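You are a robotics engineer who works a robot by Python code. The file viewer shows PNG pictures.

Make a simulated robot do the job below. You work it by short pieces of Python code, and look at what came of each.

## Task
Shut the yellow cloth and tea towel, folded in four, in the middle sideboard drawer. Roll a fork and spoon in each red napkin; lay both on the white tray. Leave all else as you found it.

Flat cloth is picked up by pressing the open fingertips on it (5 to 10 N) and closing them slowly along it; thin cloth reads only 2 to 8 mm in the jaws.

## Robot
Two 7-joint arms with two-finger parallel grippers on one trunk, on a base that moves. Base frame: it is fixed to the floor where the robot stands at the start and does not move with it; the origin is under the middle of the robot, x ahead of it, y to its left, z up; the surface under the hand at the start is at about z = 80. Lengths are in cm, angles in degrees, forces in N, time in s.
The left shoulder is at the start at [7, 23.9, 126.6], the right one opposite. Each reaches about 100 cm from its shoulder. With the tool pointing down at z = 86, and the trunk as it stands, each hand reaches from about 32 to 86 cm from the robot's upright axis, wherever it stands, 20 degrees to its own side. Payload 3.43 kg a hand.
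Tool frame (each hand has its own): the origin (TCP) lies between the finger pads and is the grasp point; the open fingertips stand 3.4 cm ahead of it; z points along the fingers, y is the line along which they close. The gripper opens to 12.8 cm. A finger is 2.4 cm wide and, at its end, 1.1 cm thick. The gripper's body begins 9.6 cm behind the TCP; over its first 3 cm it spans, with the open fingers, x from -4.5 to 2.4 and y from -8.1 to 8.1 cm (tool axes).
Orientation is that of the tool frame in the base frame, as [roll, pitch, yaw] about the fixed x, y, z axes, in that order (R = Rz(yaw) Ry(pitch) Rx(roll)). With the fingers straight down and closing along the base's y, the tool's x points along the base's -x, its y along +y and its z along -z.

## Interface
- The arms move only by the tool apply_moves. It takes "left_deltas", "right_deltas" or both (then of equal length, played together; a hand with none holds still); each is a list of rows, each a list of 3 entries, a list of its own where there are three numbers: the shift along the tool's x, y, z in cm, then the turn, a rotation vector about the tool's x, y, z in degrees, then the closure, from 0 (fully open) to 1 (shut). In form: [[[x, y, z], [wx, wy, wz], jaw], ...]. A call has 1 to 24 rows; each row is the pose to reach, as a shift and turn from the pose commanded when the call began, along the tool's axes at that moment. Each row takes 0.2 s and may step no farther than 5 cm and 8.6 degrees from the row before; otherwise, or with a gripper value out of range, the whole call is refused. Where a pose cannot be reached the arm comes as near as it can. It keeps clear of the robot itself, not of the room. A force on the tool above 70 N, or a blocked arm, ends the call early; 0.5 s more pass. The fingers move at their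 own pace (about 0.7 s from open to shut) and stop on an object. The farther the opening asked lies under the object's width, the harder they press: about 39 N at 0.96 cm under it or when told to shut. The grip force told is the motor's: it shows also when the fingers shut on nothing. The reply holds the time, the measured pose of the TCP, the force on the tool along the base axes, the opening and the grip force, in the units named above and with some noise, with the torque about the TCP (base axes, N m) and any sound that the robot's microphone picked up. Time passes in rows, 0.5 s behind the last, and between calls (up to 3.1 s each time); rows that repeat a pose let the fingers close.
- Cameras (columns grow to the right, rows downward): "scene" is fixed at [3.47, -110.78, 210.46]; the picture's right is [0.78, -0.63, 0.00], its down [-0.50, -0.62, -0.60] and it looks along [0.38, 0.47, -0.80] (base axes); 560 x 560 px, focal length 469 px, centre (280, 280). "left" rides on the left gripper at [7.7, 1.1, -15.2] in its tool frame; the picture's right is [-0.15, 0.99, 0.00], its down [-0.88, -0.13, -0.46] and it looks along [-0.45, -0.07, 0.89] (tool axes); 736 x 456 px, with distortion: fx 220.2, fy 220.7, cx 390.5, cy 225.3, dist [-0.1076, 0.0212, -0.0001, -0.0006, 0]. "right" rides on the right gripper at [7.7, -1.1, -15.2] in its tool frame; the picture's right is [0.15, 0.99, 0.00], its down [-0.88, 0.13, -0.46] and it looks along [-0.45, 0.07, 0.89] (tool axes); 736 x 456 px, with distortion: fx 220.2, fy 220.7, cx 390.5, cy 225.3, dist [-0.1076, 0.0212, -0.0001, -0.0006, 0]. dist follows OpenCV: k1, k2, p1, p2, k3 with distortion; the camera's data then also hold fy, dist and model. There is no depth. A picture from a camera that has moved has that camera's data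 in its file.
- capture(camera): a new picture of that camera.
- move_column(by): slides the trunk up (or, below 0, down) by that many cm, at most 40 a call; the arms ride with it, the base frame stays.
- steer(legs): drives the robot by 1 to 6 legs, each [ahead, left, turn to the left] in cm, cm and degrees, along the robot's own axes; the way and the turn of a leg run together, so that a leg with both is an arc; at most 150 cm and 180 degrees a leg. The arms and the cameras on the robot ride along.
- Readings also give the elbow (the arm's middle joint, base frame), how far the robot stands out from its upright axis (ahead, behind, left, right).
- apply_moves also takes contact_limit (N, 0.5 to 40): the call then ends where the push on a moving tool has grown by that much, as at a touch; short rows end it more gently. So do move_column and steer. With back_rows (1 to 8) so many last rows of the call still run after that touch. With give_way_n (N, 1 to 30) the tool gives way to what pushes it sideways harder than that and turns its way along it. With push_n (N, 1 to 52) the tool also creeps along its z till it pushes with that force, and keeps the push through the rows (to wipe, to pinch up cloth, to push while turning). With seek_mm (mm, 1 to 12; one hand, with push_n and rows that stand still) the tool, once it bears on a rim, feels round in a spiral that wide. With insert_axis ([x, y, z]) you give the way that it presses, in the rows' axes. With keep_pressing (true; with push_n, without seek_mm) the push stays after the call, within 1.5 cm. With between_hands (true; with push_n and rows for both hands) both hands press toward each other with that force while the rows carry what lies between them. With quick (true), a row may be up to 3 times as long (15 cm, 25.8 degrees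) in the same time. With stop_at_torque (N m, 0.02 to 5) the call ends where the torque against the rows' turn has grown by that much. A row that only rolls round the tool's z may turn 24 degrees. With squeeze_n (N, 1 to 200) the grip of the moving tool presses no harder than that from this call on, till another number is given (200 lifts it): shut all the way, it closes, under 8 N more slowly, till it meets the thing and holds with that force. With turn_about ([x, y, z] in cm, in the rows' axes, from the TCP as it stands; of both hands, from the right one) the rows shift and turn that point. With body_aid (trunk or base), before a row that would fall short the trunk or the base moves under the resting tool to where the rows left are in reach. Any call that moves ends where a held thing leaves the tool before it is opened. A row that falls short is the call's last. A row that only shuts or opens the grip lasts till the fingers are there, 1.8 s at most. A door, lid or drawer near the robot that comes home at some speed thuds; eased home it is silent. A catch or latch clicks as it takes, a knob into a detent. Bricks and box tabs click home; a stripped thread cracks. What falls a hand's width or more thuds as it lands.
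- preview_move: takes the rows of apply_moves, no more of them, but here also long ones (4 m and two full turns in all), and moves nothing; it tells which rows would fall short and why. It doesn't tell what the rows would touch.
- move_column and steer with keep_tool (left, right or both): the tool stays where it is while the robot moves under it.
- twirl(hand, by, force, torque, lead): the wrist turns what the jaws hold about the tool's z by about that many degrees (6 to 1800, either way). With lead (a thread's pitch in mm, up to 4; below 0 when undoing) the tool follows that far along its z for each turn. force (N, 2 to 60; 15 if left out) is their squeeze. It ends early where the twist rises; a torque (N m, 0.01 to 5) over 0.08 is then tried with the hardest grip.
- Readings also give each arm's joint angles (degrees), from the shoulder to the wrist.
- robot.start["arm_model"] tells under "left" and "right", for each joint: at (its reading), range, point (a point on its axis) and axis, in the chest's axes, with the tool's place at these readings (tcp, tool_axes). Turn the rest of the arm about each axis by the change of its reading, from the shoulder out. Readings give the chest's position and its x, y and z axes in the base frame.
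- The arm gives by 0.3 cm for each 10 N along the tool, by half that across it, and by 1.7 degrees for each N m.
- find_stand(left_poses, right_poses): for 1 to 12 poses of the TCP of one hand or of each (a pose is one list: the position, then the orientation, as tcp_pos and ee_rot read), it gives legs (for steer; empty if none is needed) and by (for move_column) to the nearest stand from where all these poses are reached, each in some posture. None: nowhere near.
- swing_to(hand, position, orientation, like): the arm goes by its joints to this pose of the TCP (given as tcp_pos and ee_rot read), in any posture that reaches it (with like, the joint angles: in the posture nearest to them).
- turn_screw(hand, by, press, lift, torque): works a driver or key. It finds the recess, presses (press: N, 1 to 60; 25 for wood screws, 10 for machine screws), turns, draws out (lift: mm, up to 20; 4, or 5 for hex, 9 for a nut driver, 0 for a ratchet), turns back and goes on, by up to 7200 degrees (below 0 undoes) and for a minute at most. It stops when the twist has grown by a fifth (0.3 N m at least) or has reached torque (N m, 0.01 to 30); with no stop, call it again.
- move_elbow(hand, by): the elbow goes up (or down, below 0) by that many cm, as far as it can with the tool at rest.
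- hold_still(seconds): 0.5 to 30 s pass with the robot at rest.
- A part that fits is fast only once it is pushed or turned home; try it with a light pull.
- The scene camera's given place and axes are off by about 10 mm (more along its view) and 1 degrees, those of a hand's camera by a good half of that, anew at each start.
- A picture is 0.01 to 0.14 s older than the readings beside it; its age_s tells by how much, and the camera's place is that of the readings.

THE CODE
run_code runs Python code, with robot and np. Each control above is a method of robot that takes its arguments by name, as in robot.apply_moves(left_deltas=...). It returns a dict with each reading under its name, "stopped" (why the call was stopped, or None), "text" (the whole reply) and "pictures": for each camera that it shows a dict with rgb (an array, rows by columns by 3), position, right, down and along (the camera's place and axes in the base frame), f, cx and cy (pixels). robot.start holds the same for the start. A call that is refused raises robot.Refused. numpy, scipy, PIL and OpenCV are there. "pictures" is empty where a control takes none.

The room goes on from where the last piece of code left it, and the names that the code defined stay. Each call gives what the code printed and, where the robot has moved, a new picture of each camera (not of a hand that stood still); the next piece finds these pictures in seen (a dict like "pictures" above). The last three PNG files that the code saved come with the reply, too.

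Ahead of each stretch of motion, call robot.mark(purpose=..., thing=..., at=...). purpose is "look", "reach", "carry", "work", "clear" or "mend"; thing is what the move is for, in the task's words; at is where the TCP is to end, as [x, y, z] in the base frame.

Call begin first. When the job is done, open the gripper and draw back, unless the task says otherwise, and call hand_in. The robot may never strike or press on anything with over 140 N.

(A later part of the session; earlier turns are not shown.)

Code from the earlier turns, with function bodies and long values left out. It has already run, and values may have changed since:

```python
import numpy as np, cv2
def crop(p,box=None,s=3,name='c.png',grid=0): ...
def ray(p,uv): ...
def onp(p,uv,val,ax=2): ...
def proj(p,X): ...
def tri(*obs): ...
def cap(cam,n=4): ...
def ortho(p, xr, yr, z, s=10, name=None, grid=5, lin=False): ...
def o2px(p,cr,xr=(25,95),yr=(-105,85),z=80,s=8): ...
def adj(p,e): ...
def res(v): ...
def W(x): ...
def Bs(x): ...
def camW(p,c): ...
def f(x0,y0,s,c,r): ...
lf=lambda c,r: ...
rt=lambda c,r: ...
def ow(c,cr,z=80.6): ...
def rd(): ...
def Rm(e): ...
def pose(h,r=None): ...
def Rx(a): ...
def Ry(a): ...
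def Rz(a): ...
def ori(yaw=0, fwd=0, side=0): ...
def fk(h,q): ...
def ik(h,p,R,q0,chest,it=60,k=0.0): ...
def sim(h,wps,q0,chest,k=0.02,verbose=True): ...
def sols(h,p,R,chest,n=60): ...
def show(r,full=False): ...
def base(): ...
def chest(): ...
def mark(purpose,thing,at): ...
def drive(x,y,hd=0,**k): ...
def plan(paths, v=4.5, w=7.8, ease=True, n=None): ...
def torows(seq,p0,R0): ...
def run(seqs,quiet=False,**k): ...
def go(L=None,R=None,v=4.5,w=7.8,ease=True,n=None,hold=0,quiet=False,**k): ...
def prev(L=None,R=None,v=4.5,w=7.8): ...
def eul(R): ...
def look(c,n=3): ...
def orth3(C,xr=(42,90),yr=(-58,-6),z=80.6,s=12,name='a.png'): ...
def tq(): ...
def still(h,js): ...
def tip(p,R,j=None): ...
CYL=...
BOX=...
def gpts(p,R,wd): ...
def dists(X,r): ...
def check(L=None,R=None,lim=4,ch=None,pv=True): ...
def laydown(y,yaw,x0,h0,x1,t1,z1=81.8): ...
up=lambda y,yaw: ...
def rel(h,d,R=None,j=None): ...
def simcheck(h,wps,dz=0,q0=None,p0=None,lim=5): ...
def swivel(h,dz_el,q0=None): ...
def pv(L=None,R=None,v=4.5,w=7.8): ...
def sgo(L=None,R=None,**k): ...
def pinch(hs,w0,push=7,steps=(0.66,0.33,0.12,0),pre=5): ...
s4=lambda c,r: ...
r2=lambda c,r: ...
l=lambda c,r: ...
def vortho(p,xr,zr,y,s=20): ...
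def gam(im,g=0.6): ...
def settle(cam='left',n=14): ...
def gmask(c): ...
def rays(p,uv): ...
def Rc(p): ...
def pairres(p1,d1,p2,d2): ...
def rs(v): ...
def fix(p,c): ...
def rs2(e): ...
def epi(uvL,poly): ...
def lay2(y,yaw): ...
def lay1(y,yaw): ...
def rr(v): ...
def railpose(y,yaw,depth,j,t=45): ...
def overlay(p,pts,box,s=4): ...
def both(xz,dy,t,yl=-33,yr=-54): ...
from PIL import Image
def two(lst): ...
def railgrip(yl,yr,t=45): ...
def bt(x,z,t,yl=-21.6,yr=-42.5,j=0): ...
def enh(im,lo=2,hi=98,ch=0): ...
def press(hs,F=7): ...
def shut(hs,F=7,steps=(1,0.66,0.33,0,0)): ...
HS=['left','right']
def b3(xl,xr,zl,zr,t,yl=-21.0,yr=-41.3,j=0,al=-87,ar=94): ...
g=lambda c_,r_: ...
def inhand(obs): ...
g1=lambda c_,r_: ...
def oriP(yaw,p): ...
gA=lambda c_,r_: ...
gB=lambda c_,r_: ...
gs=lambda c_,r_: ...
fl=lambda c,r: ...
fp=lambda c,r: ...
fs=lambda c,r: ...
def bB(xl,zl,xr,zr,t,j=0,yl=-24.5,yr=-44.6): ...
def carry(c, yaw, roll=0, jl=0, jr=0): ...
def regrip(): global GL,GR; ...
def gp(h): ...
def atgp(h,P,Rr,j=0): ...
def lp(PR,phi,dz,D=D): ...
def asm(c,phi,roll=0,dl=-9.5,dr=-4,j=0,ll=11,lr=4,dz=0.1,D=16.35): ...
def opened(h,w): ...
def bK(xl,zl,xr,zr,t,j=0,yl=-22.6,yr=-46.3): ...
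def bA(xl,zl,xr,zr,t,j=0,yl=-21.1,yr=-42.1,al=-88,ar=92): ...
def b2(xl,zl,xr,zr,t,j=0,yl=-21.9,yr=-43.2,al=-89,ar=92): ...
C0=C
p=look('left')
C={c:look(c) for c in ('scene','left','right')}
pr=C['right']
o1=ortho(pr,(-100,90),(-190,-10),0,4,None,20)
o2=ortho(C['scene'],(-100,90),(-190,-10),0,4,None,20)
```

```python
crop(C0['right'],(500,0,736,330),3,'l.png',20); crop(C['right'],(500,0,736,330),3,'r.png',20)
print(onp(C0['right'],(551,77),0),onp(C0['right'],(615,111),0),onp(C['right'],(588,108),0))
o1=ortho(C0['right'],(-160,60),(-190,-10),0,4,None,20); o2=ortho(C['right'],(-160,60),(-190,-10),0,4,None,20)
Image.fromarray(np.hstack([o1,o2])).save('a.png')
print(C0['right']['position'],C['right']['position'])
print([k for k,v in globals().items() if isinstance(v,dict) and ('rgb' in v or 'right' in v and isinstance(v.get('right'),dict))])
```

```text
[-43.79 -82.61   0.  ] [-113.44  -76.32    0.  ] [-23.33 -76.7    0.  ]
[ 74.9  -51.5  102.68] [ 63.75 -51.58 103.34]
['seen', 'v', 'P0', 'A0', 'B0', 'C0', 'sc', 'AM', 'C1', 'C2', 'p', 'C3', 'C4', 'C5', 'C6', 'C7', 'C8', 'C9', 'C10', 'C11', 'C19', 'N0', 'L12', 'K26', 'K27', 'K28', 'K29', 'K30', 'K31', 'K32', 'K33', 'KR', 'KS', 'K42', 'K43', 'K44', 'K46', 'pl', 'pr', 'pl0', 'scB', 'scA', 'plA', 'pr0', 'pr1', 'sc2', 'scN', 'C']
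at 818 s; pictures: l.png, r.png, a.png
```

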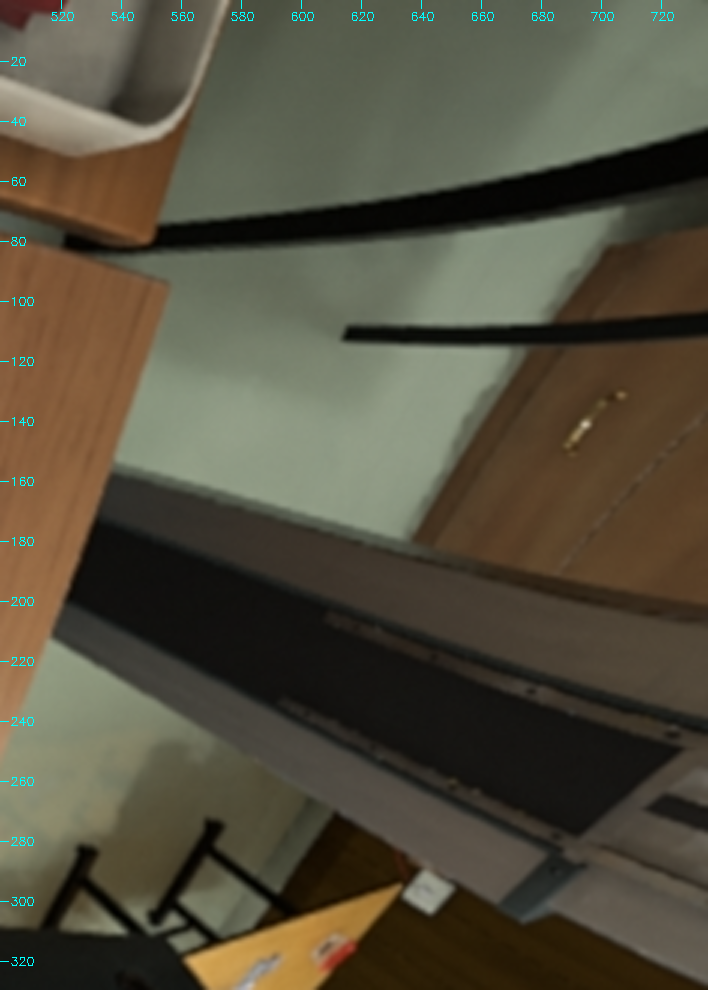

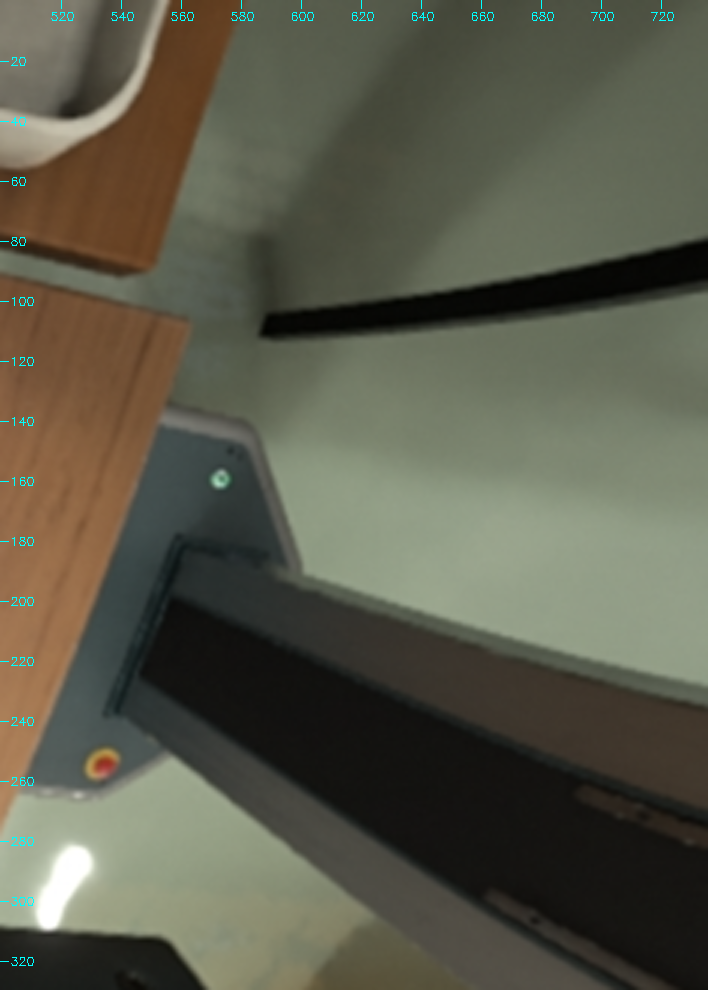

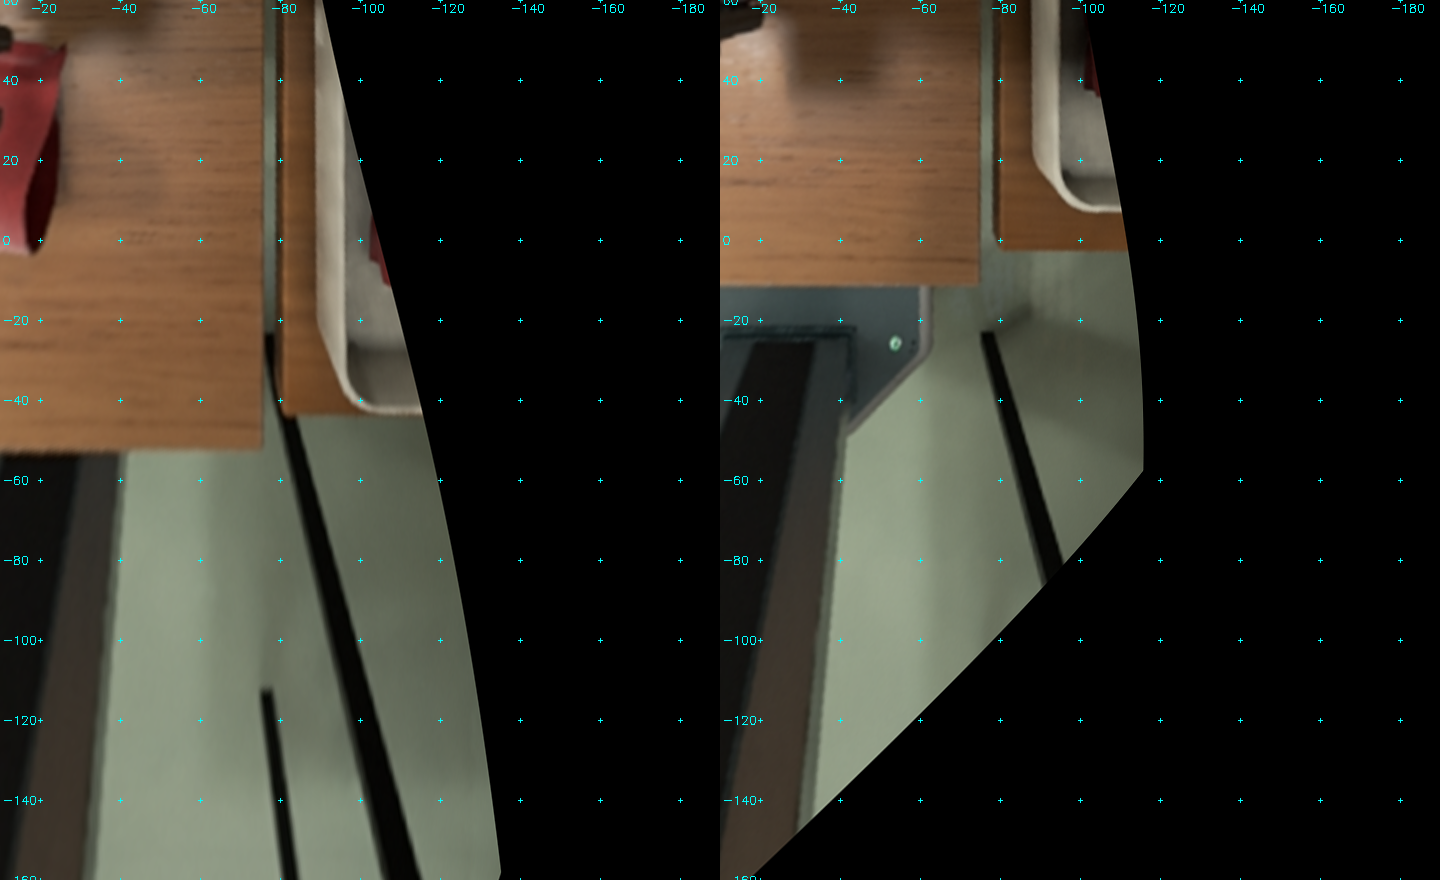

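```python
X,e=tri((C['scene'],(106.5,532)),(C['right'],(573,159))); print(X,e)
z=X[2]
o1=ortho(C['scene'],(-40,50),(-90,10),z,7,None,10); o2=ortho(C['right'],(-40,50),(-90,10),z,7,None,10); 
Image.fromarray(np.hstack([o1,o2])).save('a.png')
for k in ['pr0','pr1','pl0','plA','pl','p','KR','KS','K42','K43','K44','K46']:
    v=globals()[k]; v=v if 'rgb' in v else v['right']
    print(k,np.round(v['position']),np.round(v['along'],2))
```

```text
[ -2.95 -53.09  26.43] [0.23, 0.23]
pr0 [ 61. -44.  99.] [-0.06  0.6  -0.8 ]
pr1 [ 67. -41.  99.] [-0.06  0.45 -0.89]
pl0 [ 64. -23.  98.] [-0.04 -0.61 -0.79]
plA [ 71. -29. 112.] [-0.06 -0.46 -0.89]
pl [ 51. -15. 101.] [-0.05 -0.47 -0.88]
p [ 65. -15.  98.] [-0.07 -0.59 -0.8 ]
KR [ 55. -66. 131.] [ 0.42  0.45 -0.79]
KS [  41. -104.  211.] [ 0.22  0.58 -0.78]
K42 [ 66. -62. 146.] [ 0.59  0.45 -0.67]
K43 [ 70. -62. 142.] [ 0.58  0.46 -0.67]
K44 [ 68. -62. 143.] [ 0.59  0.45 -0.67]
K46 [ 53. -61. 156.] [ 0.5   0.45 -0.74]
at 818 s; pictures: a.png
```

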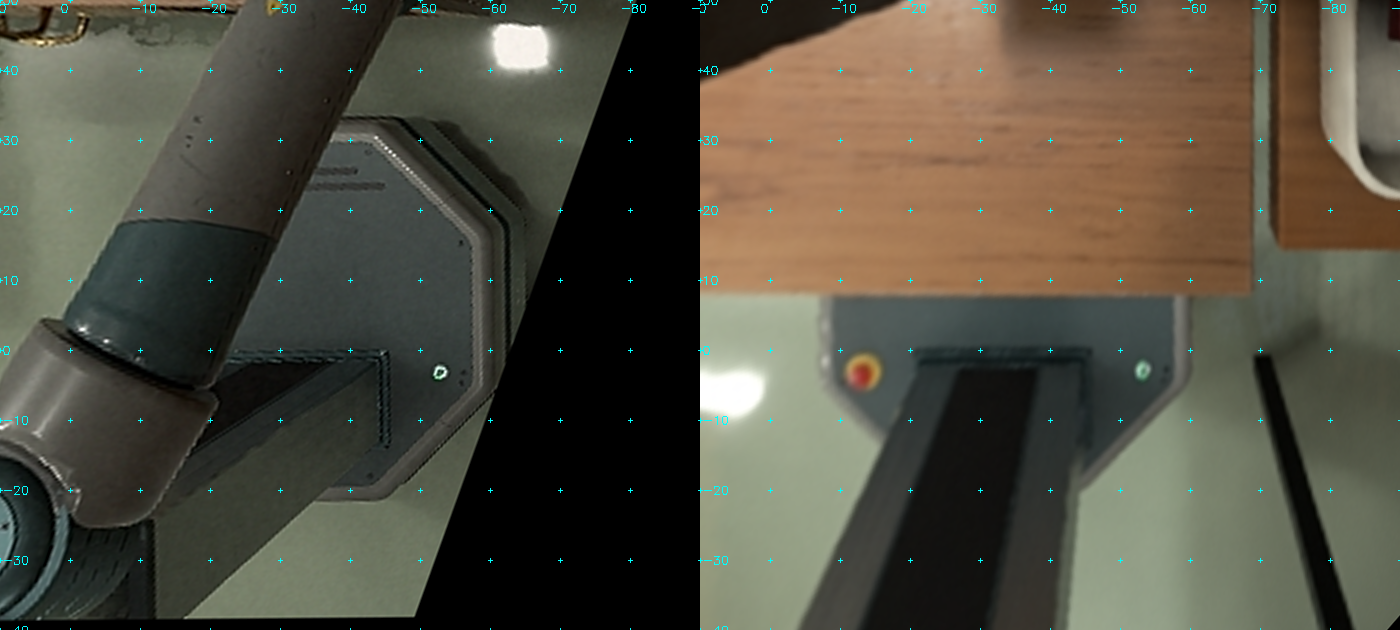

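```python
HP={h:(pose(h)[0]+1.8*pose(h)[1][:,2],pose(h)[1]) for h in HS}   # pinch points, 1.6 above the tips
HC=(HP['left'][0]+HP['right'][0])/2; dv=HP['right'][0]-HP['left'][0]; a0=np.degrees(np.arctan2(dv[1],dv[0])); print(HP,HC,a0,np.linalg.norm(dv))
def hm(c,phi,roll=0,pin=6,dz=0.6,j=0):
    # c: middle of the pinch points; phi: direction left->right; roll about that line; pin: right hand pitched inward; dz: left end higher
    M0=Rz(-90-a0); M=Rz(phi+90)@Ry(roll); out=[]
    for h,sg in (('left',1),('right',-1)):
        P=np.array(c,float)+M@M0@(HP[h][0]-HC)+[0,0,sg*dz/2]
        Rr=M@(Rx(-pin) if h=='right' else np.eye(3))@M0@HP[h][1]
        out.append((P-1.8*Rr[:,2],Rr,j))
    return tuple(out)
print(hm(HC,a0,0,0,0)[0][0],pose('left')[0]); print(hm((71.4,-72,84),0)[1][1][:,2],hm((71.4,-72,84),0,-30)[1][1][:,2])
S1=[hm((63.7,-35.8,90.5),a0+5,0,1,0.5),hm((64.2,-40,94),-50,0,4,0.8),hm((64.8,-45,94.6),0,4,6,0.8)]
L,R=two(S1); check(L,R)
D=np.array([6.6,-25.3,0])
S2=[hm(np.array(c)-D,0,ro,6,dz) for c,ro,dz in (((71.4,-76.5,91),10,.8),((71.4,-77.3,86.8),12,.6),((71.4,-74.3,84.8),-5,.4),((71.4,-72.4,83.3),-33,0))]
L,R=two(S1+S2); check(L,R)
```

```text
{'left': (array([ 64.  , -25.53,  86.1 ]), array([[ 0.  ,  1.  , -0.  ],
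       [ 0.99, -0.  , -0.15],
       [-0.15, -0.  , -0.99]])), 'right': (array([ 63.18, -44.52,  86.08]), array([[-0.  , -1.  ,  0.01],
       [-1.  ,  0.  , -0.06],
       [ 0.06, -0.01, -1.  ]]))} [ 63.59 -35.03  86.09] -92.4782150398084 19.003727290577597
[ 64.   -25.25  87.88] [ 64.   -25.25  87.88]
[ 0.16  0.01 -0.99] [ 0.16  0.5  -0.85]
left ikerr 0.1 q [ 81.   2. -99. 100.  69. -81. 103.] elb [ 54. -10. 125.] {}
right ikerr 0.0 q [  84.   24. -102.   84.   76.  -74. -118.] elb [ 52. -71. 128.] {}
14 rows: every row is in reach
left ikerr 2.6 q [  62.  -23. -103.   52.   56. -107.   82.] elb [ 45. -28. 114.] {'top': (1.2, '43/43'), 'tray': (4.0, '43/43')}
right ikerr 0.0 q [  63.   37.  -88.   74.   98.  -44. -154.] elb [ 44. -79. 116.] {'top': (1.2, '43/43'), 'tray': (3.6, '43/43')}
22 rows: left hand would fall short: row 21, 22 (row 21: the arm would meet the robot's body; short by 0.2 cm and 3.0 degrees; the last pose is in reach with the trunk moved by -35.0 cm; with body_aid the robot looks for a place from which the rows are in reach)
at 818 s; pictures: scene
```

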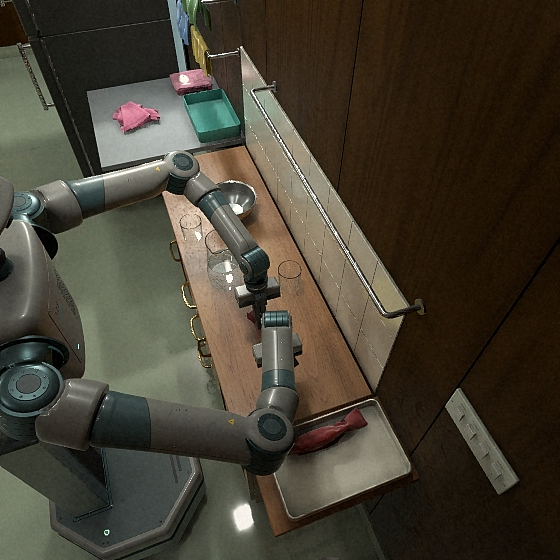

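```python
b0,h0=base(); b0=np.r_[b0,0]
def tostand(P,b,hd,dzc=0):
    M=Rz(h0-hd); return tuple((b0+M@(p-np.r_[b,0])-[0,0,dzc],M@Rr,j) for p,Rr,j in P)
fin=lambda ro:[hm(c,0,r_,6,dz) for c,r_,dz in (((71.4,-76.5,91),10,.8),((71.4,-77.3,86.8),12,.6),((71.4,-74.3,84.8),-5,.4),((71.4,-72.4,83.3),ro,0))]
for b,hd,ro,dzc in (((11,-58),0,-22,0),((12,-63),0,-30,0),((12.5,-66),0,-33,0),((12,-62),-10,-30,0),((12,-62),0,-30,-8),((9,-57),-10,-30,0)):
    print('---',b,hd,ro,dzc)
    L,R=two(S1[:2]+[tostand(P,b,hd,dzc) for P in [hm((71.4,-74,94.6),0,4,6,.8)]+fin(ro)]); check(L,R,lim=-5)
```

```text
--- (11, -58) 0 -22 0
left ikerr 0.1 q [  72.  -19. -112.   67.   71.  -91.   93.] elb [ 49. -25. 119.] {}
right ikerr 0.0 q [  68.   34.  -94.   77.   86.  -48. -139.] elb [ 47. -77. 119.] {}
20 rows: every row is in reach
--- (12, -63) 0 -30 0
left ikerr 0.1 q [  72.  -17. -115.   71.   72.  -97.   95.] elb [ 49. -24. 119.] {}
right ikerr 0.0 q [  65.   32.  -91.   78.   89.  -43. -141.] elb [ 46. -76. 117.] {}
21 rows: every row is in reach
--- (12.5, -66) 0 -33 0
left ikerr 0.1 q [  72.  -15. -116.   74.   72.  -99.   96.] elb [ 50. -22. 119.] {}
right ikerr 0.0 q [  64.   31.  -90.   78.   89.  -42. -140.] elb [ 46. -75. 116.] {}
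22 rows: every row is in reach
--- (12, -62) -10 -30 0
left ikerr 0.1 q [  73.   -7. -113.   78.   73.  -98.  102.] elb [ 51. -17. 119.] {}
right ikerr 0.0 q [  65.   19.  -88.   66.   92.  -49. -150.] elb [ 49. -67. 115.] {}
23 rows: every row is in reach
--- (12, -62) 0 -30 -8
left ikerr 0.1 q [  81.  -18. -113.   77.   80. -100.   97.] elb [ 51. -24. 125.] {}
right ikerr 0.0 q [  70.   36.  -89.   86.   89.  -49. -136.] elb [ 46. -79. 121.] {}
21 rows: every row is in reach
--- (9, -57) -10 -30 0
left ikerr 0.1 q [  72.  -14. -113.   62.   74.  -97.   93.] elb [ 50. -22. 119.] {}
right ikerr 0.0 q [  65.   18.  -85.   57.   97.  -53. -162.] elb [ 50. -67. 115.] {}
23 rows: every row is in reach
at 818 s; pictures: scene
```

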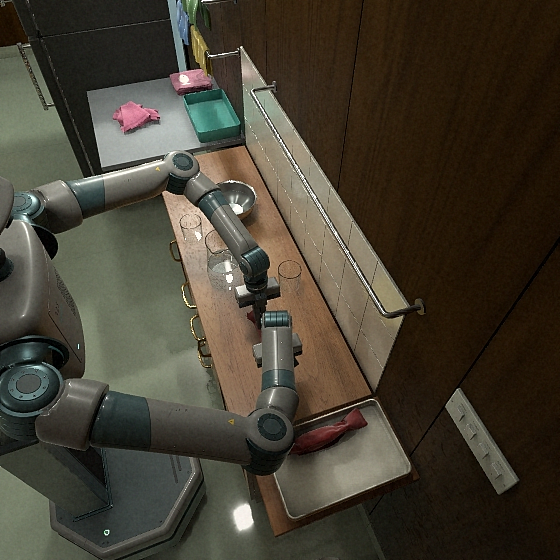

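```python
S1=[hm((63.7,-35.4,90.3),a0+4,0,1,0.5),hm((64.6,-37.5,93.8),-50,0,4,0.8),hm((66,-40,94.6),2,3,6,0.8)]
L,R=two(S1); check(L,R)
mark('carry','red napkin',tuple(L[-1][0]))
r=go(L,R,v=1.8,w=3.5)
C={c:look(c) for c in ('scene','left','right')}
crop(C['scene'],(210,270,360,420),6,'s.png',10)
```

```text
left ikerr 0.1 q [  81.    7. -100.  104.   69.  -81.  103.] elb [ 54.  -6. 125.] {}
right ikerr 0.0 q [  84.   18. -101.   79.   77.  -74. -120.] elb [ 53. -66. 127.] {}
14 rows: every row is in reach
t 824.9 stopped: None
  l [ 56.32 -40.35  96.78] z [ 0.15 -0.04 -0.99] y [-0.08  1.   -0.05] F [ 0.   0.2 -0.2] w 0.38 gf 4.3 q [  82    7 -100  104   70  -80  104] elb [ 54.  -6. 126.]
  r [ 75.23 -39.65  95.91] z [ 0.16 -0.03 -0.99] y [ 0.08 -1.    0.04] F [-0.1 -0.9  0.1] w 0.26 gf 34.8 q [  84   18 -101   79   77  -74 -119] elb [ 53. -66. 128.]
  | left joints allow a turn about the tool's z of: [280.0, -90.0]
  | right joints allow a turn about the tool's z of: [310.0, -50.0]
at 825 s; pictures: scene, right, left, s.png
```

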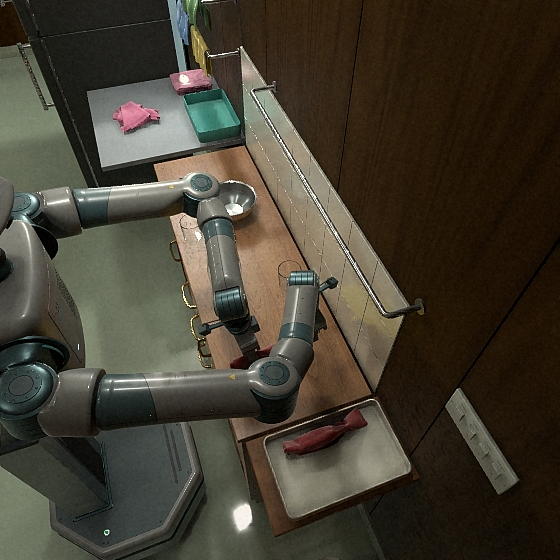

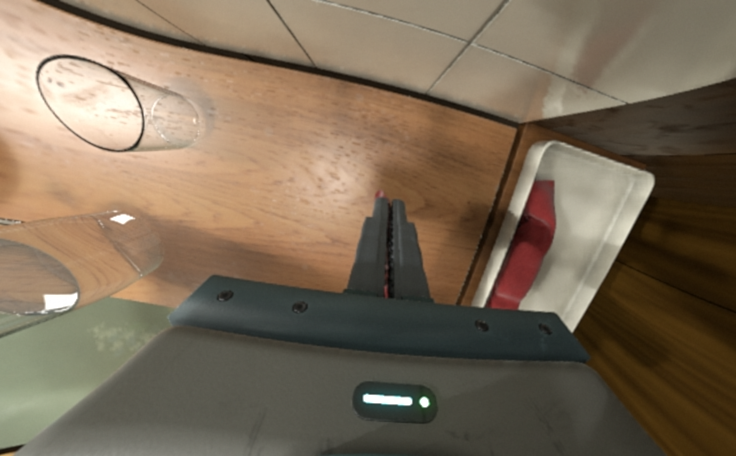

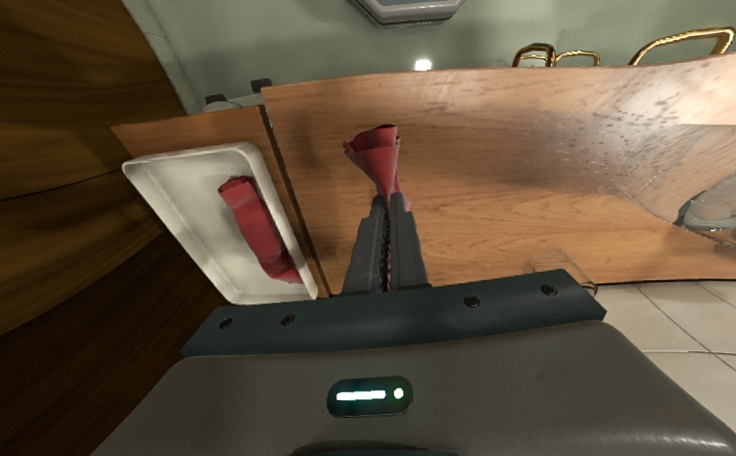

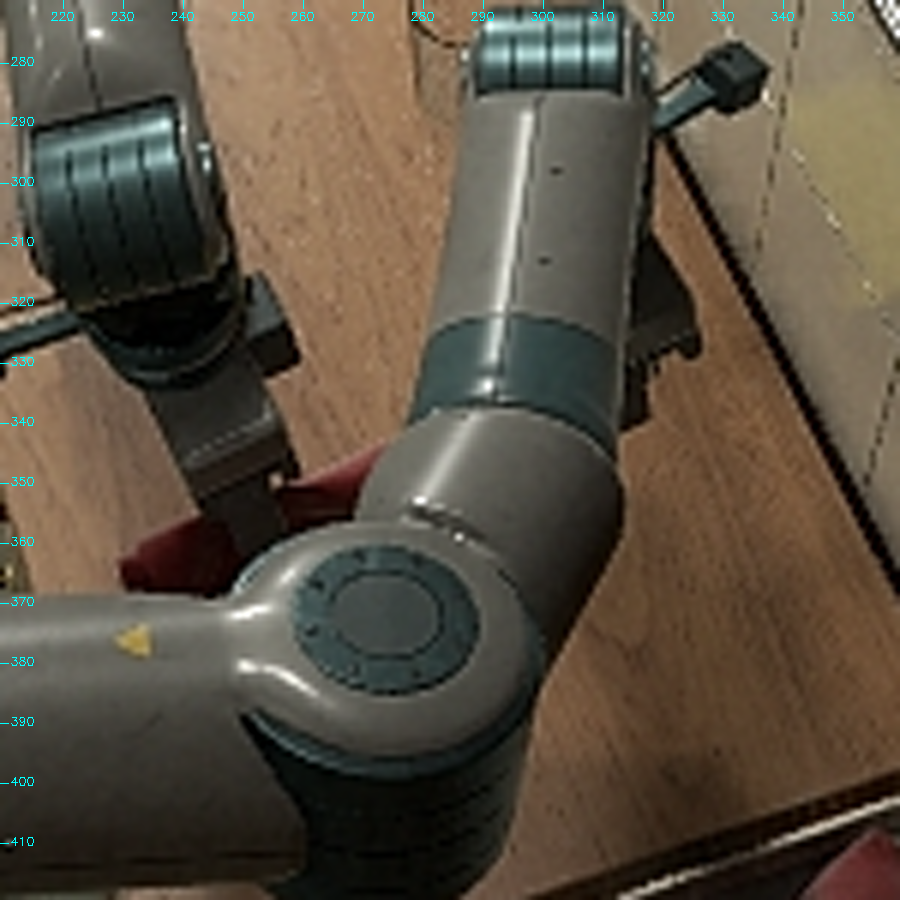

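```python
print(onp(C['left'],(262,80),0),onp(C['left'],(215,95),0),onp(C['left'],(465,5),0),onp(C['left'],(440,25),0))
ok=(not r['stopped']) and min(onp(C['left'],(262,80),0)[0],onp(C['left'],(215,95),0)[0])>44
if ok:
    mark('carry','red napkin',(60,-73.5,96.8))
    r=drive(10,-57,-10)
```

```text
[ 44.2  -99.91  -0.  ] [  47.07 -125.85    0.  ] [ 25.68 -12.13   0.  ] [ 31.59 -21.5    0.  ]
t 827.7 stopped: None
  l [ 59.85 -73.56  96.74] z [ 0.14 -0.06 -0.99] y [ 0.1   0.99 -0.05] F [0.7 0.2 0.5] w 0.38 gf 4.4 q [  82    7 -100  104   70  -80  104] elb [ 63. -39. 126.]
  r [ 78.58 -76.18  95.87] z [ 0.15 -0.06 -0.99] y [-0.1  -0.99  0.05] F [-0.1 -0.3  0.2] w 0.26 gf 35.2 q [  84   18 -101   80   77  -74 -119] elb [ 52. -98. 128.]
base (array([  9.74, -56.83]), -9.649999999999999) chest [ 10.67 -56.97 132.66]
at 828 s; pictures: scene, right, left
```

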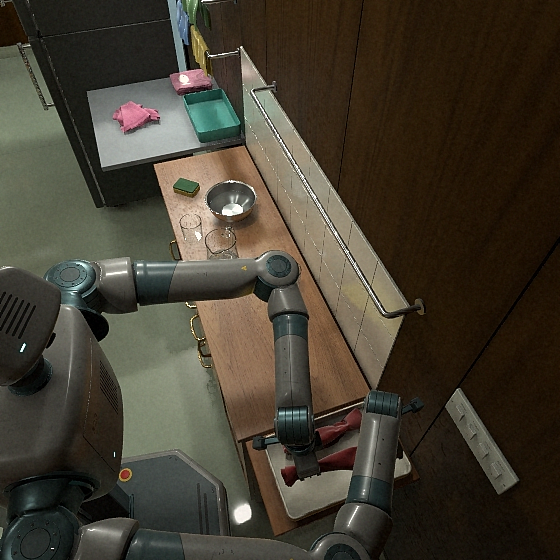

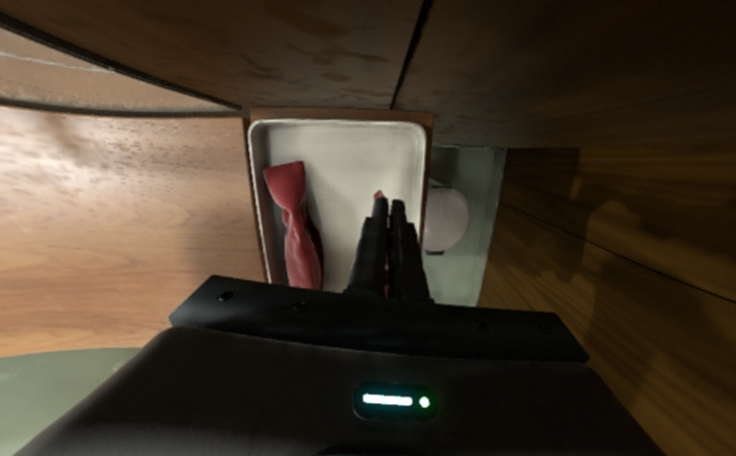

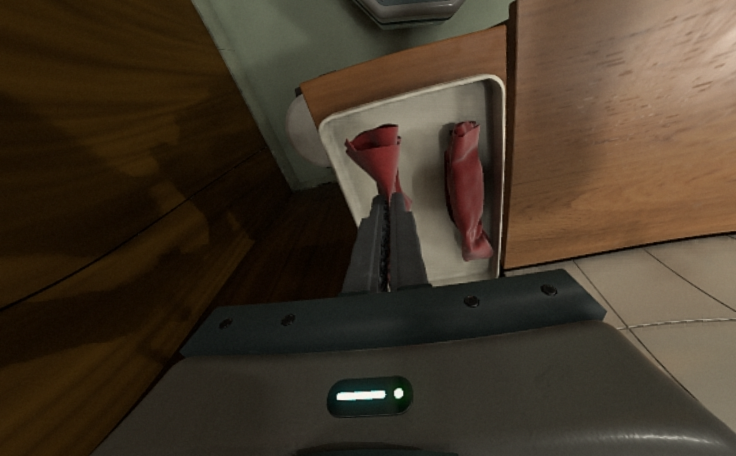

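```python
C={c:look(c) for c in ('scene','left','right')}
print('side wall',onp(C['right'],(507,150),0),onp(C['right'],(479,303),0),onp(C['left'],(292,190),0),onp(C['left'],(192,2),0))
print('back wall foot',onp(C['right'],(440,146),0),onp(C['right'],(505,148),0))
for uv in ((447,405),(458,388),(519,480),(500,495)): print('panel',onp(C['scene'],uv,89.5,0))
orth3(C,(46,94),(-88,-52),81.5,14,'a.png')
crop(C['scene'],(250,385,430,530),5,'s.png',10)
crop(C['left'],(300,60,520,300),4,'l.png',10)
```

```text
side wall [  89.9  -143.15    0.  ] [  -4.43 -144.05    0.  ] [  91.83 -142.7     0.  ] [   5.66 -142.83    0.  ]
back wall foot [  89.35 -106.96    0.  ] [  90.8  -141.84   -0.  ]
panel [ 89.5  -77.64 116.29]
panel [ 89.5  -77.49 124.19]
panel [ 89.5  -96.29 124.74]
panel [ 89.5  -96.5  115.55]
at 828 s; pictures: a.png, s.png, l.png
```

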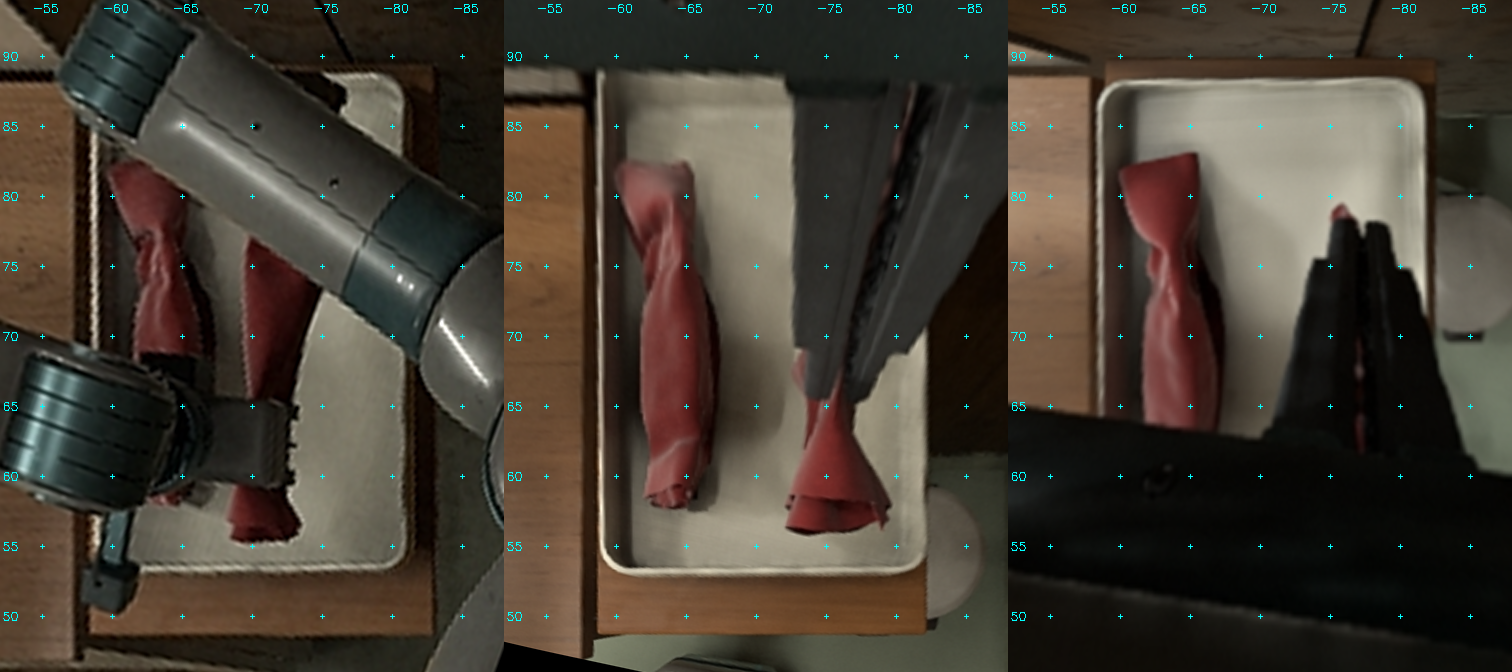

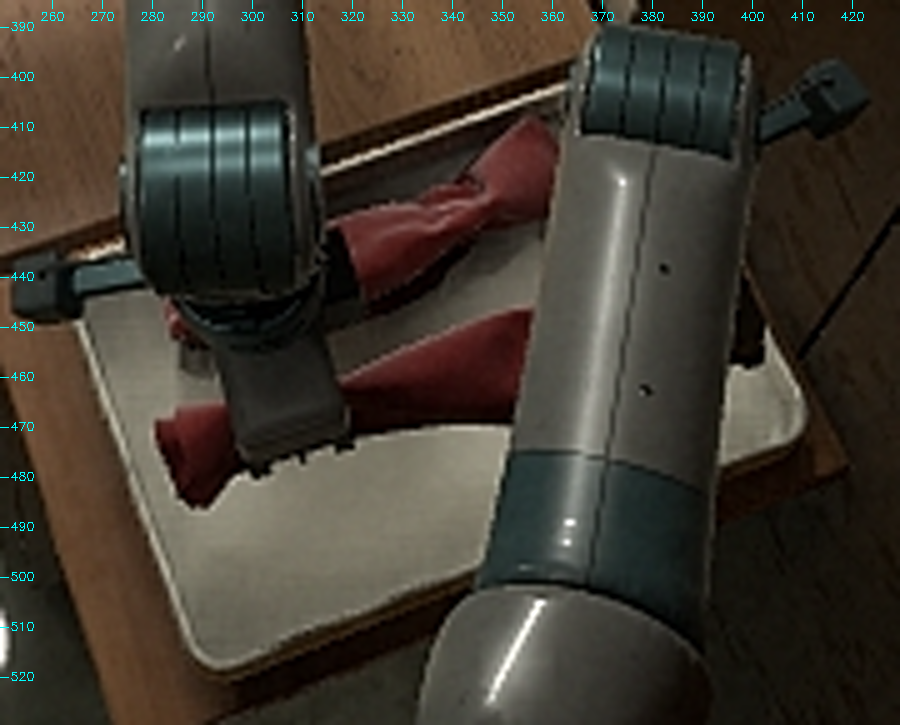

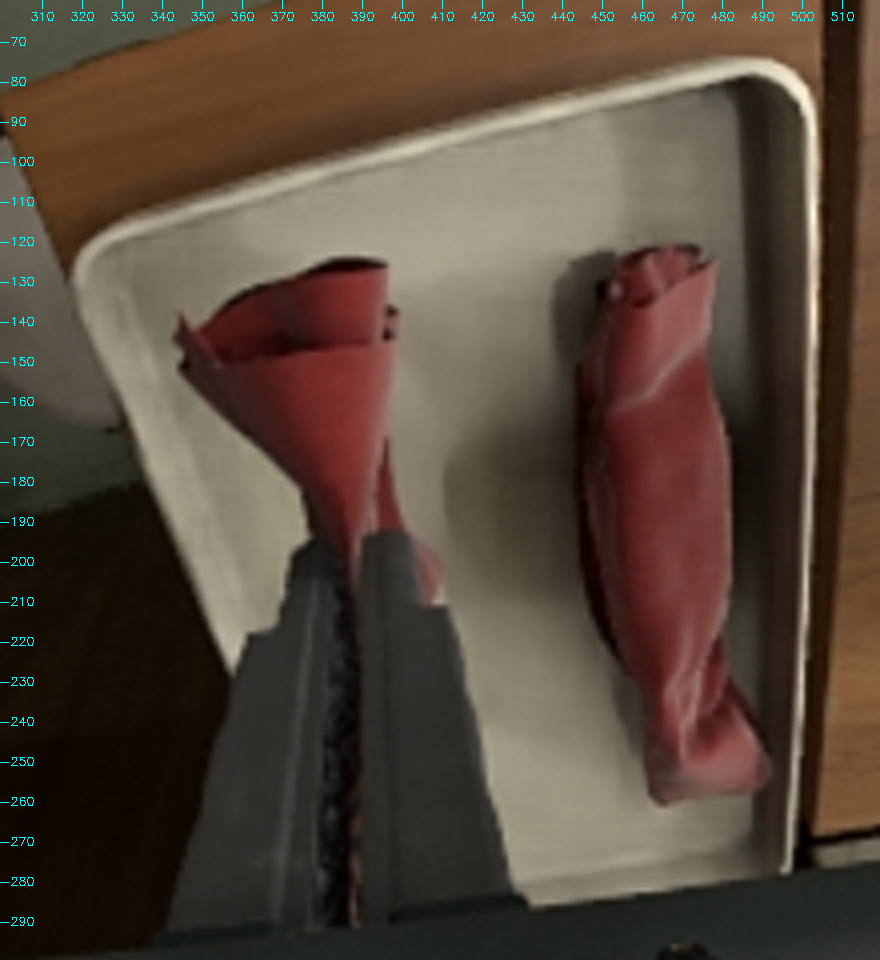

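```python
sc=C['scene']
for uv,y in (((320,469.5),-74.0),((335,469.3),-74.5),((352,469),-75),((320,461),-74.3),((335,451),-75),((352,446.5),-75.6),((289,486),-73),((281,469),-72)): print(uv,onp(sc,uv,y,1))
BOX['wall']=(89.6,200,-200,200,0,250); BOX['switch']=(88,90,-97,-77,115,125); BOX['side2']=(-100,90,-300,-142,0,250)
S2=[hm((70.6,-76.3,90.8),-2,8,6,.8),hm((71.6,-77,87.6),0,12,6,.6)]
S3=[hm((71.7,-74.3,85.2),0,-4,6,.4),hm((71.7,-72.3,83.4),0,-30,6,0.1)]
L,R=two(S2+S3); check(L,R)
```

```text
(320, 469.5) [ 63.99 -74.    88.89]
(335, 469.3) [ 68.23 -74.5   85.82]
(352, 469) [ 73.4  -75.    81.79]
(320, 461) [ 63.16 -74.3   97.36]
(335, 451) [ 66.05 -75.   103.44]
(352, 446.5) [ 69.89 -75.6  104.27]
(289, 486) [ 56.28 -73.    80.3 ]
(281, 469) [ 54.23 -72.    94.04]
left ikerr 0.0 q [  73.  -14. -114.   64.   75.  -97.   95.] elb [ 57. -54. 119.] {'tray': (-2.6, '16/16'), 'side': (1.1, '16/16')}
right ikerr 0.0 q [  65.   20.  -86.   60.   97.  -52. -160.] elb [ 48. -99. 115.] {'wall': (0.8, '16/16'), 'switch': (2.3, '1/16'), 'tray': (-2.8, '16/16'), 'side': (0.9, '16/16')}
9 rows: every row is in reach
at 828 s; pictures: scene
```

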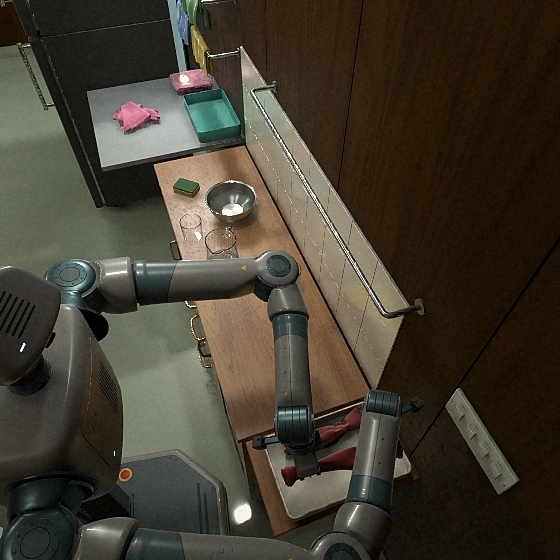

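```python
S2=[hm((70.3,-76.3,90.8),-2,8,6.5,.8),hm((71.3,-77,87.4),0,12,7,.6)]
L,R=two(S2); mark('carry','red napkin',(61.5,-72,85))
r=go(L,R,v=1.6,w=3.5)
C={c:look(c) for c in ('scene','left','right')}
crop(C['left'],(300,60,520,300),4,'l.png',10); crop(C['right'],(290,120,490,310),4,'r.png',10); crop(C['scene'],(250,385,430,530),5,'s.png',10)
```

```text
t 830.3 stopped: None
  l [ 61.51 -76.44  89.47] z [ 0.15 -0.2  -0.97] y [-0.04  0.98 -0.21] F [ 0.5 -0.2 -0.1] w 0.38 gf 4.4 q [  73    7 -101   97   59  -70  110] elb [ 62. -39. 120.]
  r [ 80.48 -76.41  88.87] z [ 0.18 -0.2  -0.96] y [ 0.04 -0.98  0.21] F [-0.4 -0.7  0.5] w 0.26 gf 35.2 q [  79   11 -106   69   70  -72 -128] elb [ 53. -94. 124.]
  | left joints allow a turn about the tool's z of: [300.0, -110.0]
  | right joints allow a turn about the tool's z of: [320.0, -40.0]
at 833 s; pictures: scene, right, left, l.png, r.png, s.png
```

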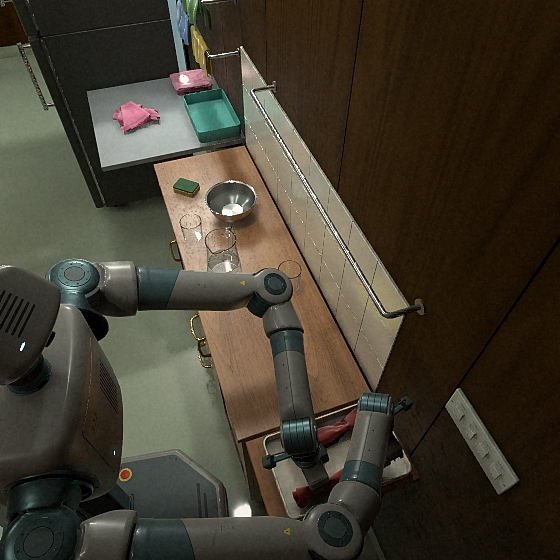

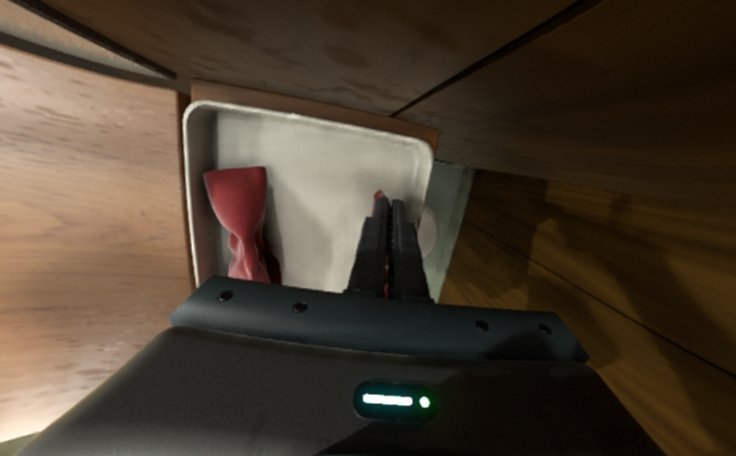

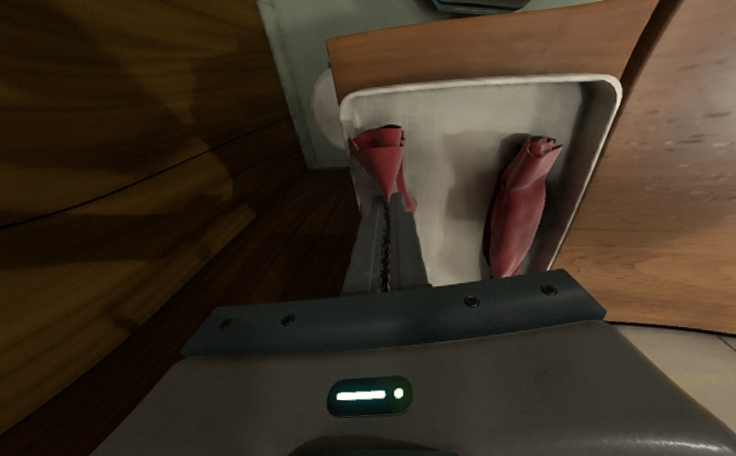

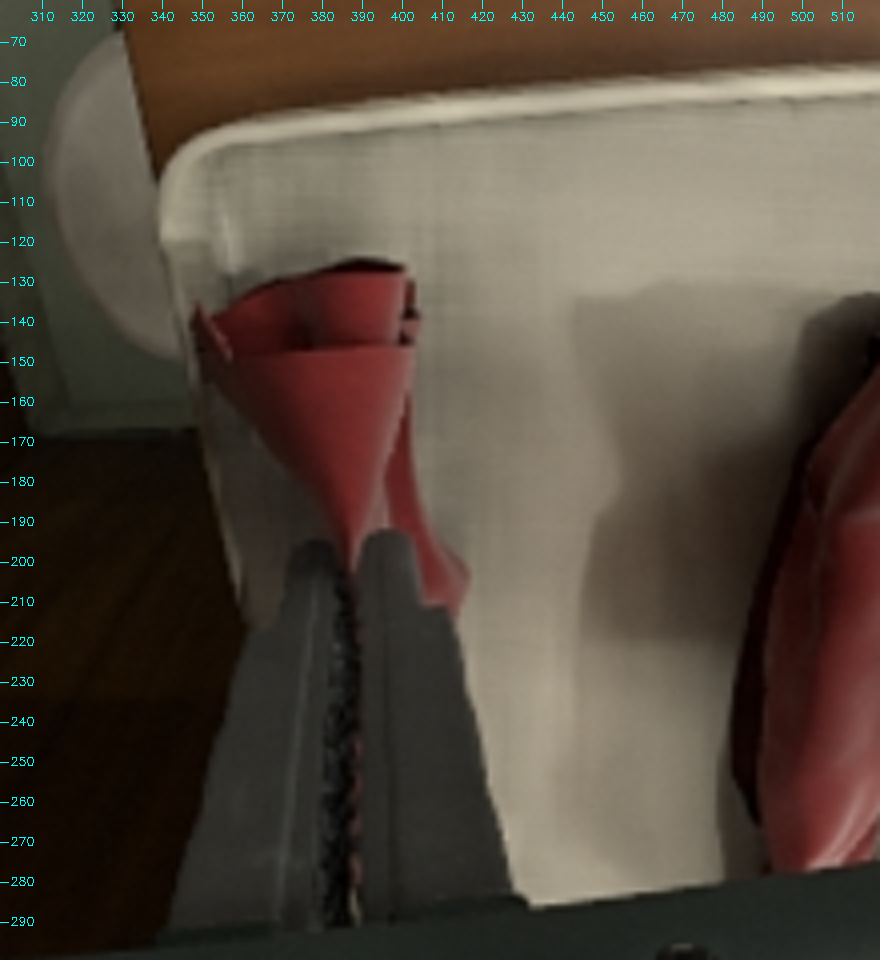

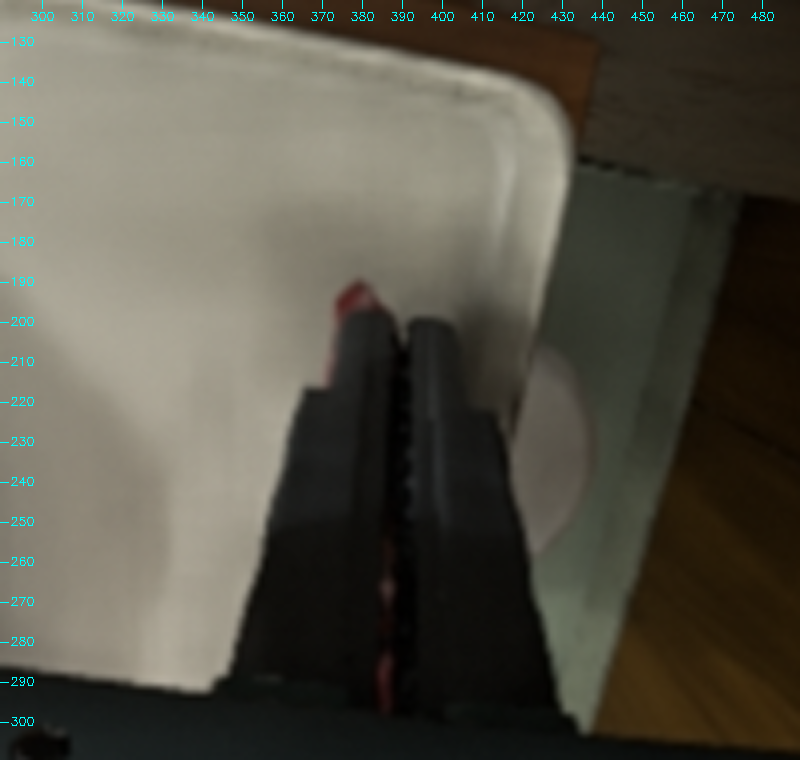

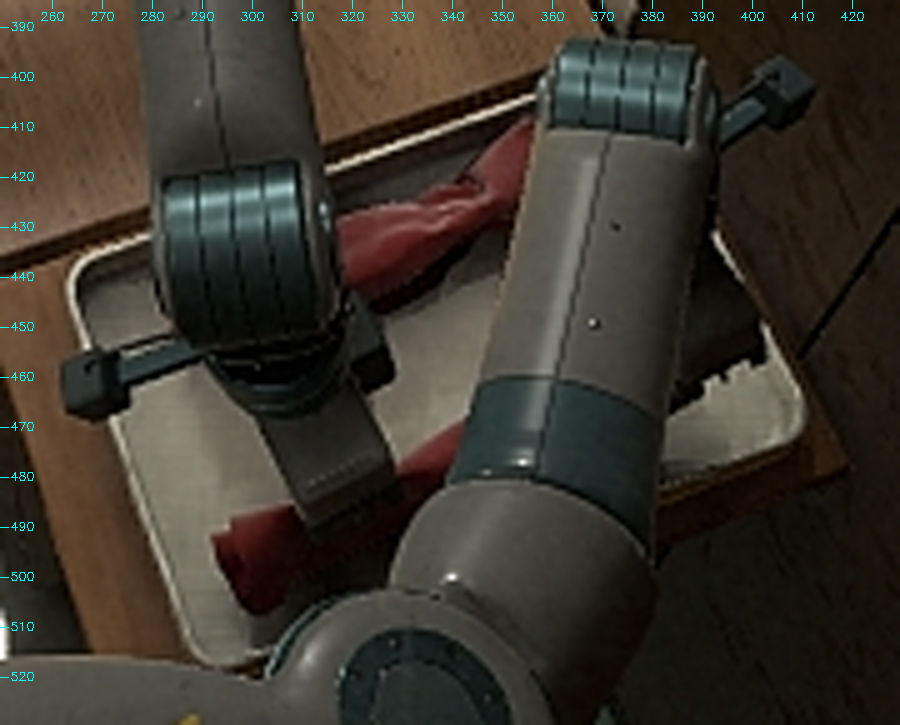

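```python
S3=[hm((71.3,-76.2,86.0),0,10,7,.5),hm((71.3,-73.6,84.8),0,-4,7,.4),hm((71.3,-72.1,83.5),0,-29,7,0.1)]
L,R=two(S3); check(L,R,lim=2.5)
r=go(L,R,v=0.9,w=3.5,hold=2)
C={c:look(c) for c in ('scene','left','right')}
crop(C['left'],(280,60,520,300),4,'l.png',10); crop(C['right'],(260,100,490,310),4,'r.png',10); crop(C['scene'],(250,385,430,530),5,'s.png',10)
```

```text
left ikerr 0.0 q [  73.  -14. -113.   66.   75.  -96.   96.] elb [ 57. -54. 119.] {'tray': (-2.5, '12/12'), 'side': (1.2, '12/12')}
right ikerr 0.0 q [  65.   21.  -87.   63.   94.  -51. -157.] elb [  48. -100.  115.] {'wall': (1.5, '1/12'), 'tray': (-2.7, '12/12'), 'side': (1.0, '12/12')}
7 rows: every row is in reach
t 839.7 stopped: None
  l [ 61.48 -73.05  85.16] z [ 0.16  0.48 -0.86] y [-0.04  0.88  0.48] F [-1.3 -0.1  0.2] w 0.38 gf 4.8 q [  73  -13 -112   68   74  -97   97] elb [ 57. -53. 119.]
  r [ 80.52 -73.09  84.98] z [ 0.18  0.49 -0.86] y [ 0.04 -0.87 -0.49] F [-0.5 -0.7 -0.4] w 0.26 gf 35.3 q [  65   21  -86   64   94  -51 -156] elb [  48. -100.  115.]
  | left joints allow a turn about the tool's z of: [260.0, -80.0]
  | right joints allow a turn about the tool's z of: [360.0, -10.0]
at 840 s; pictures: scene, right, left, l.png, r.png, s.png
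```

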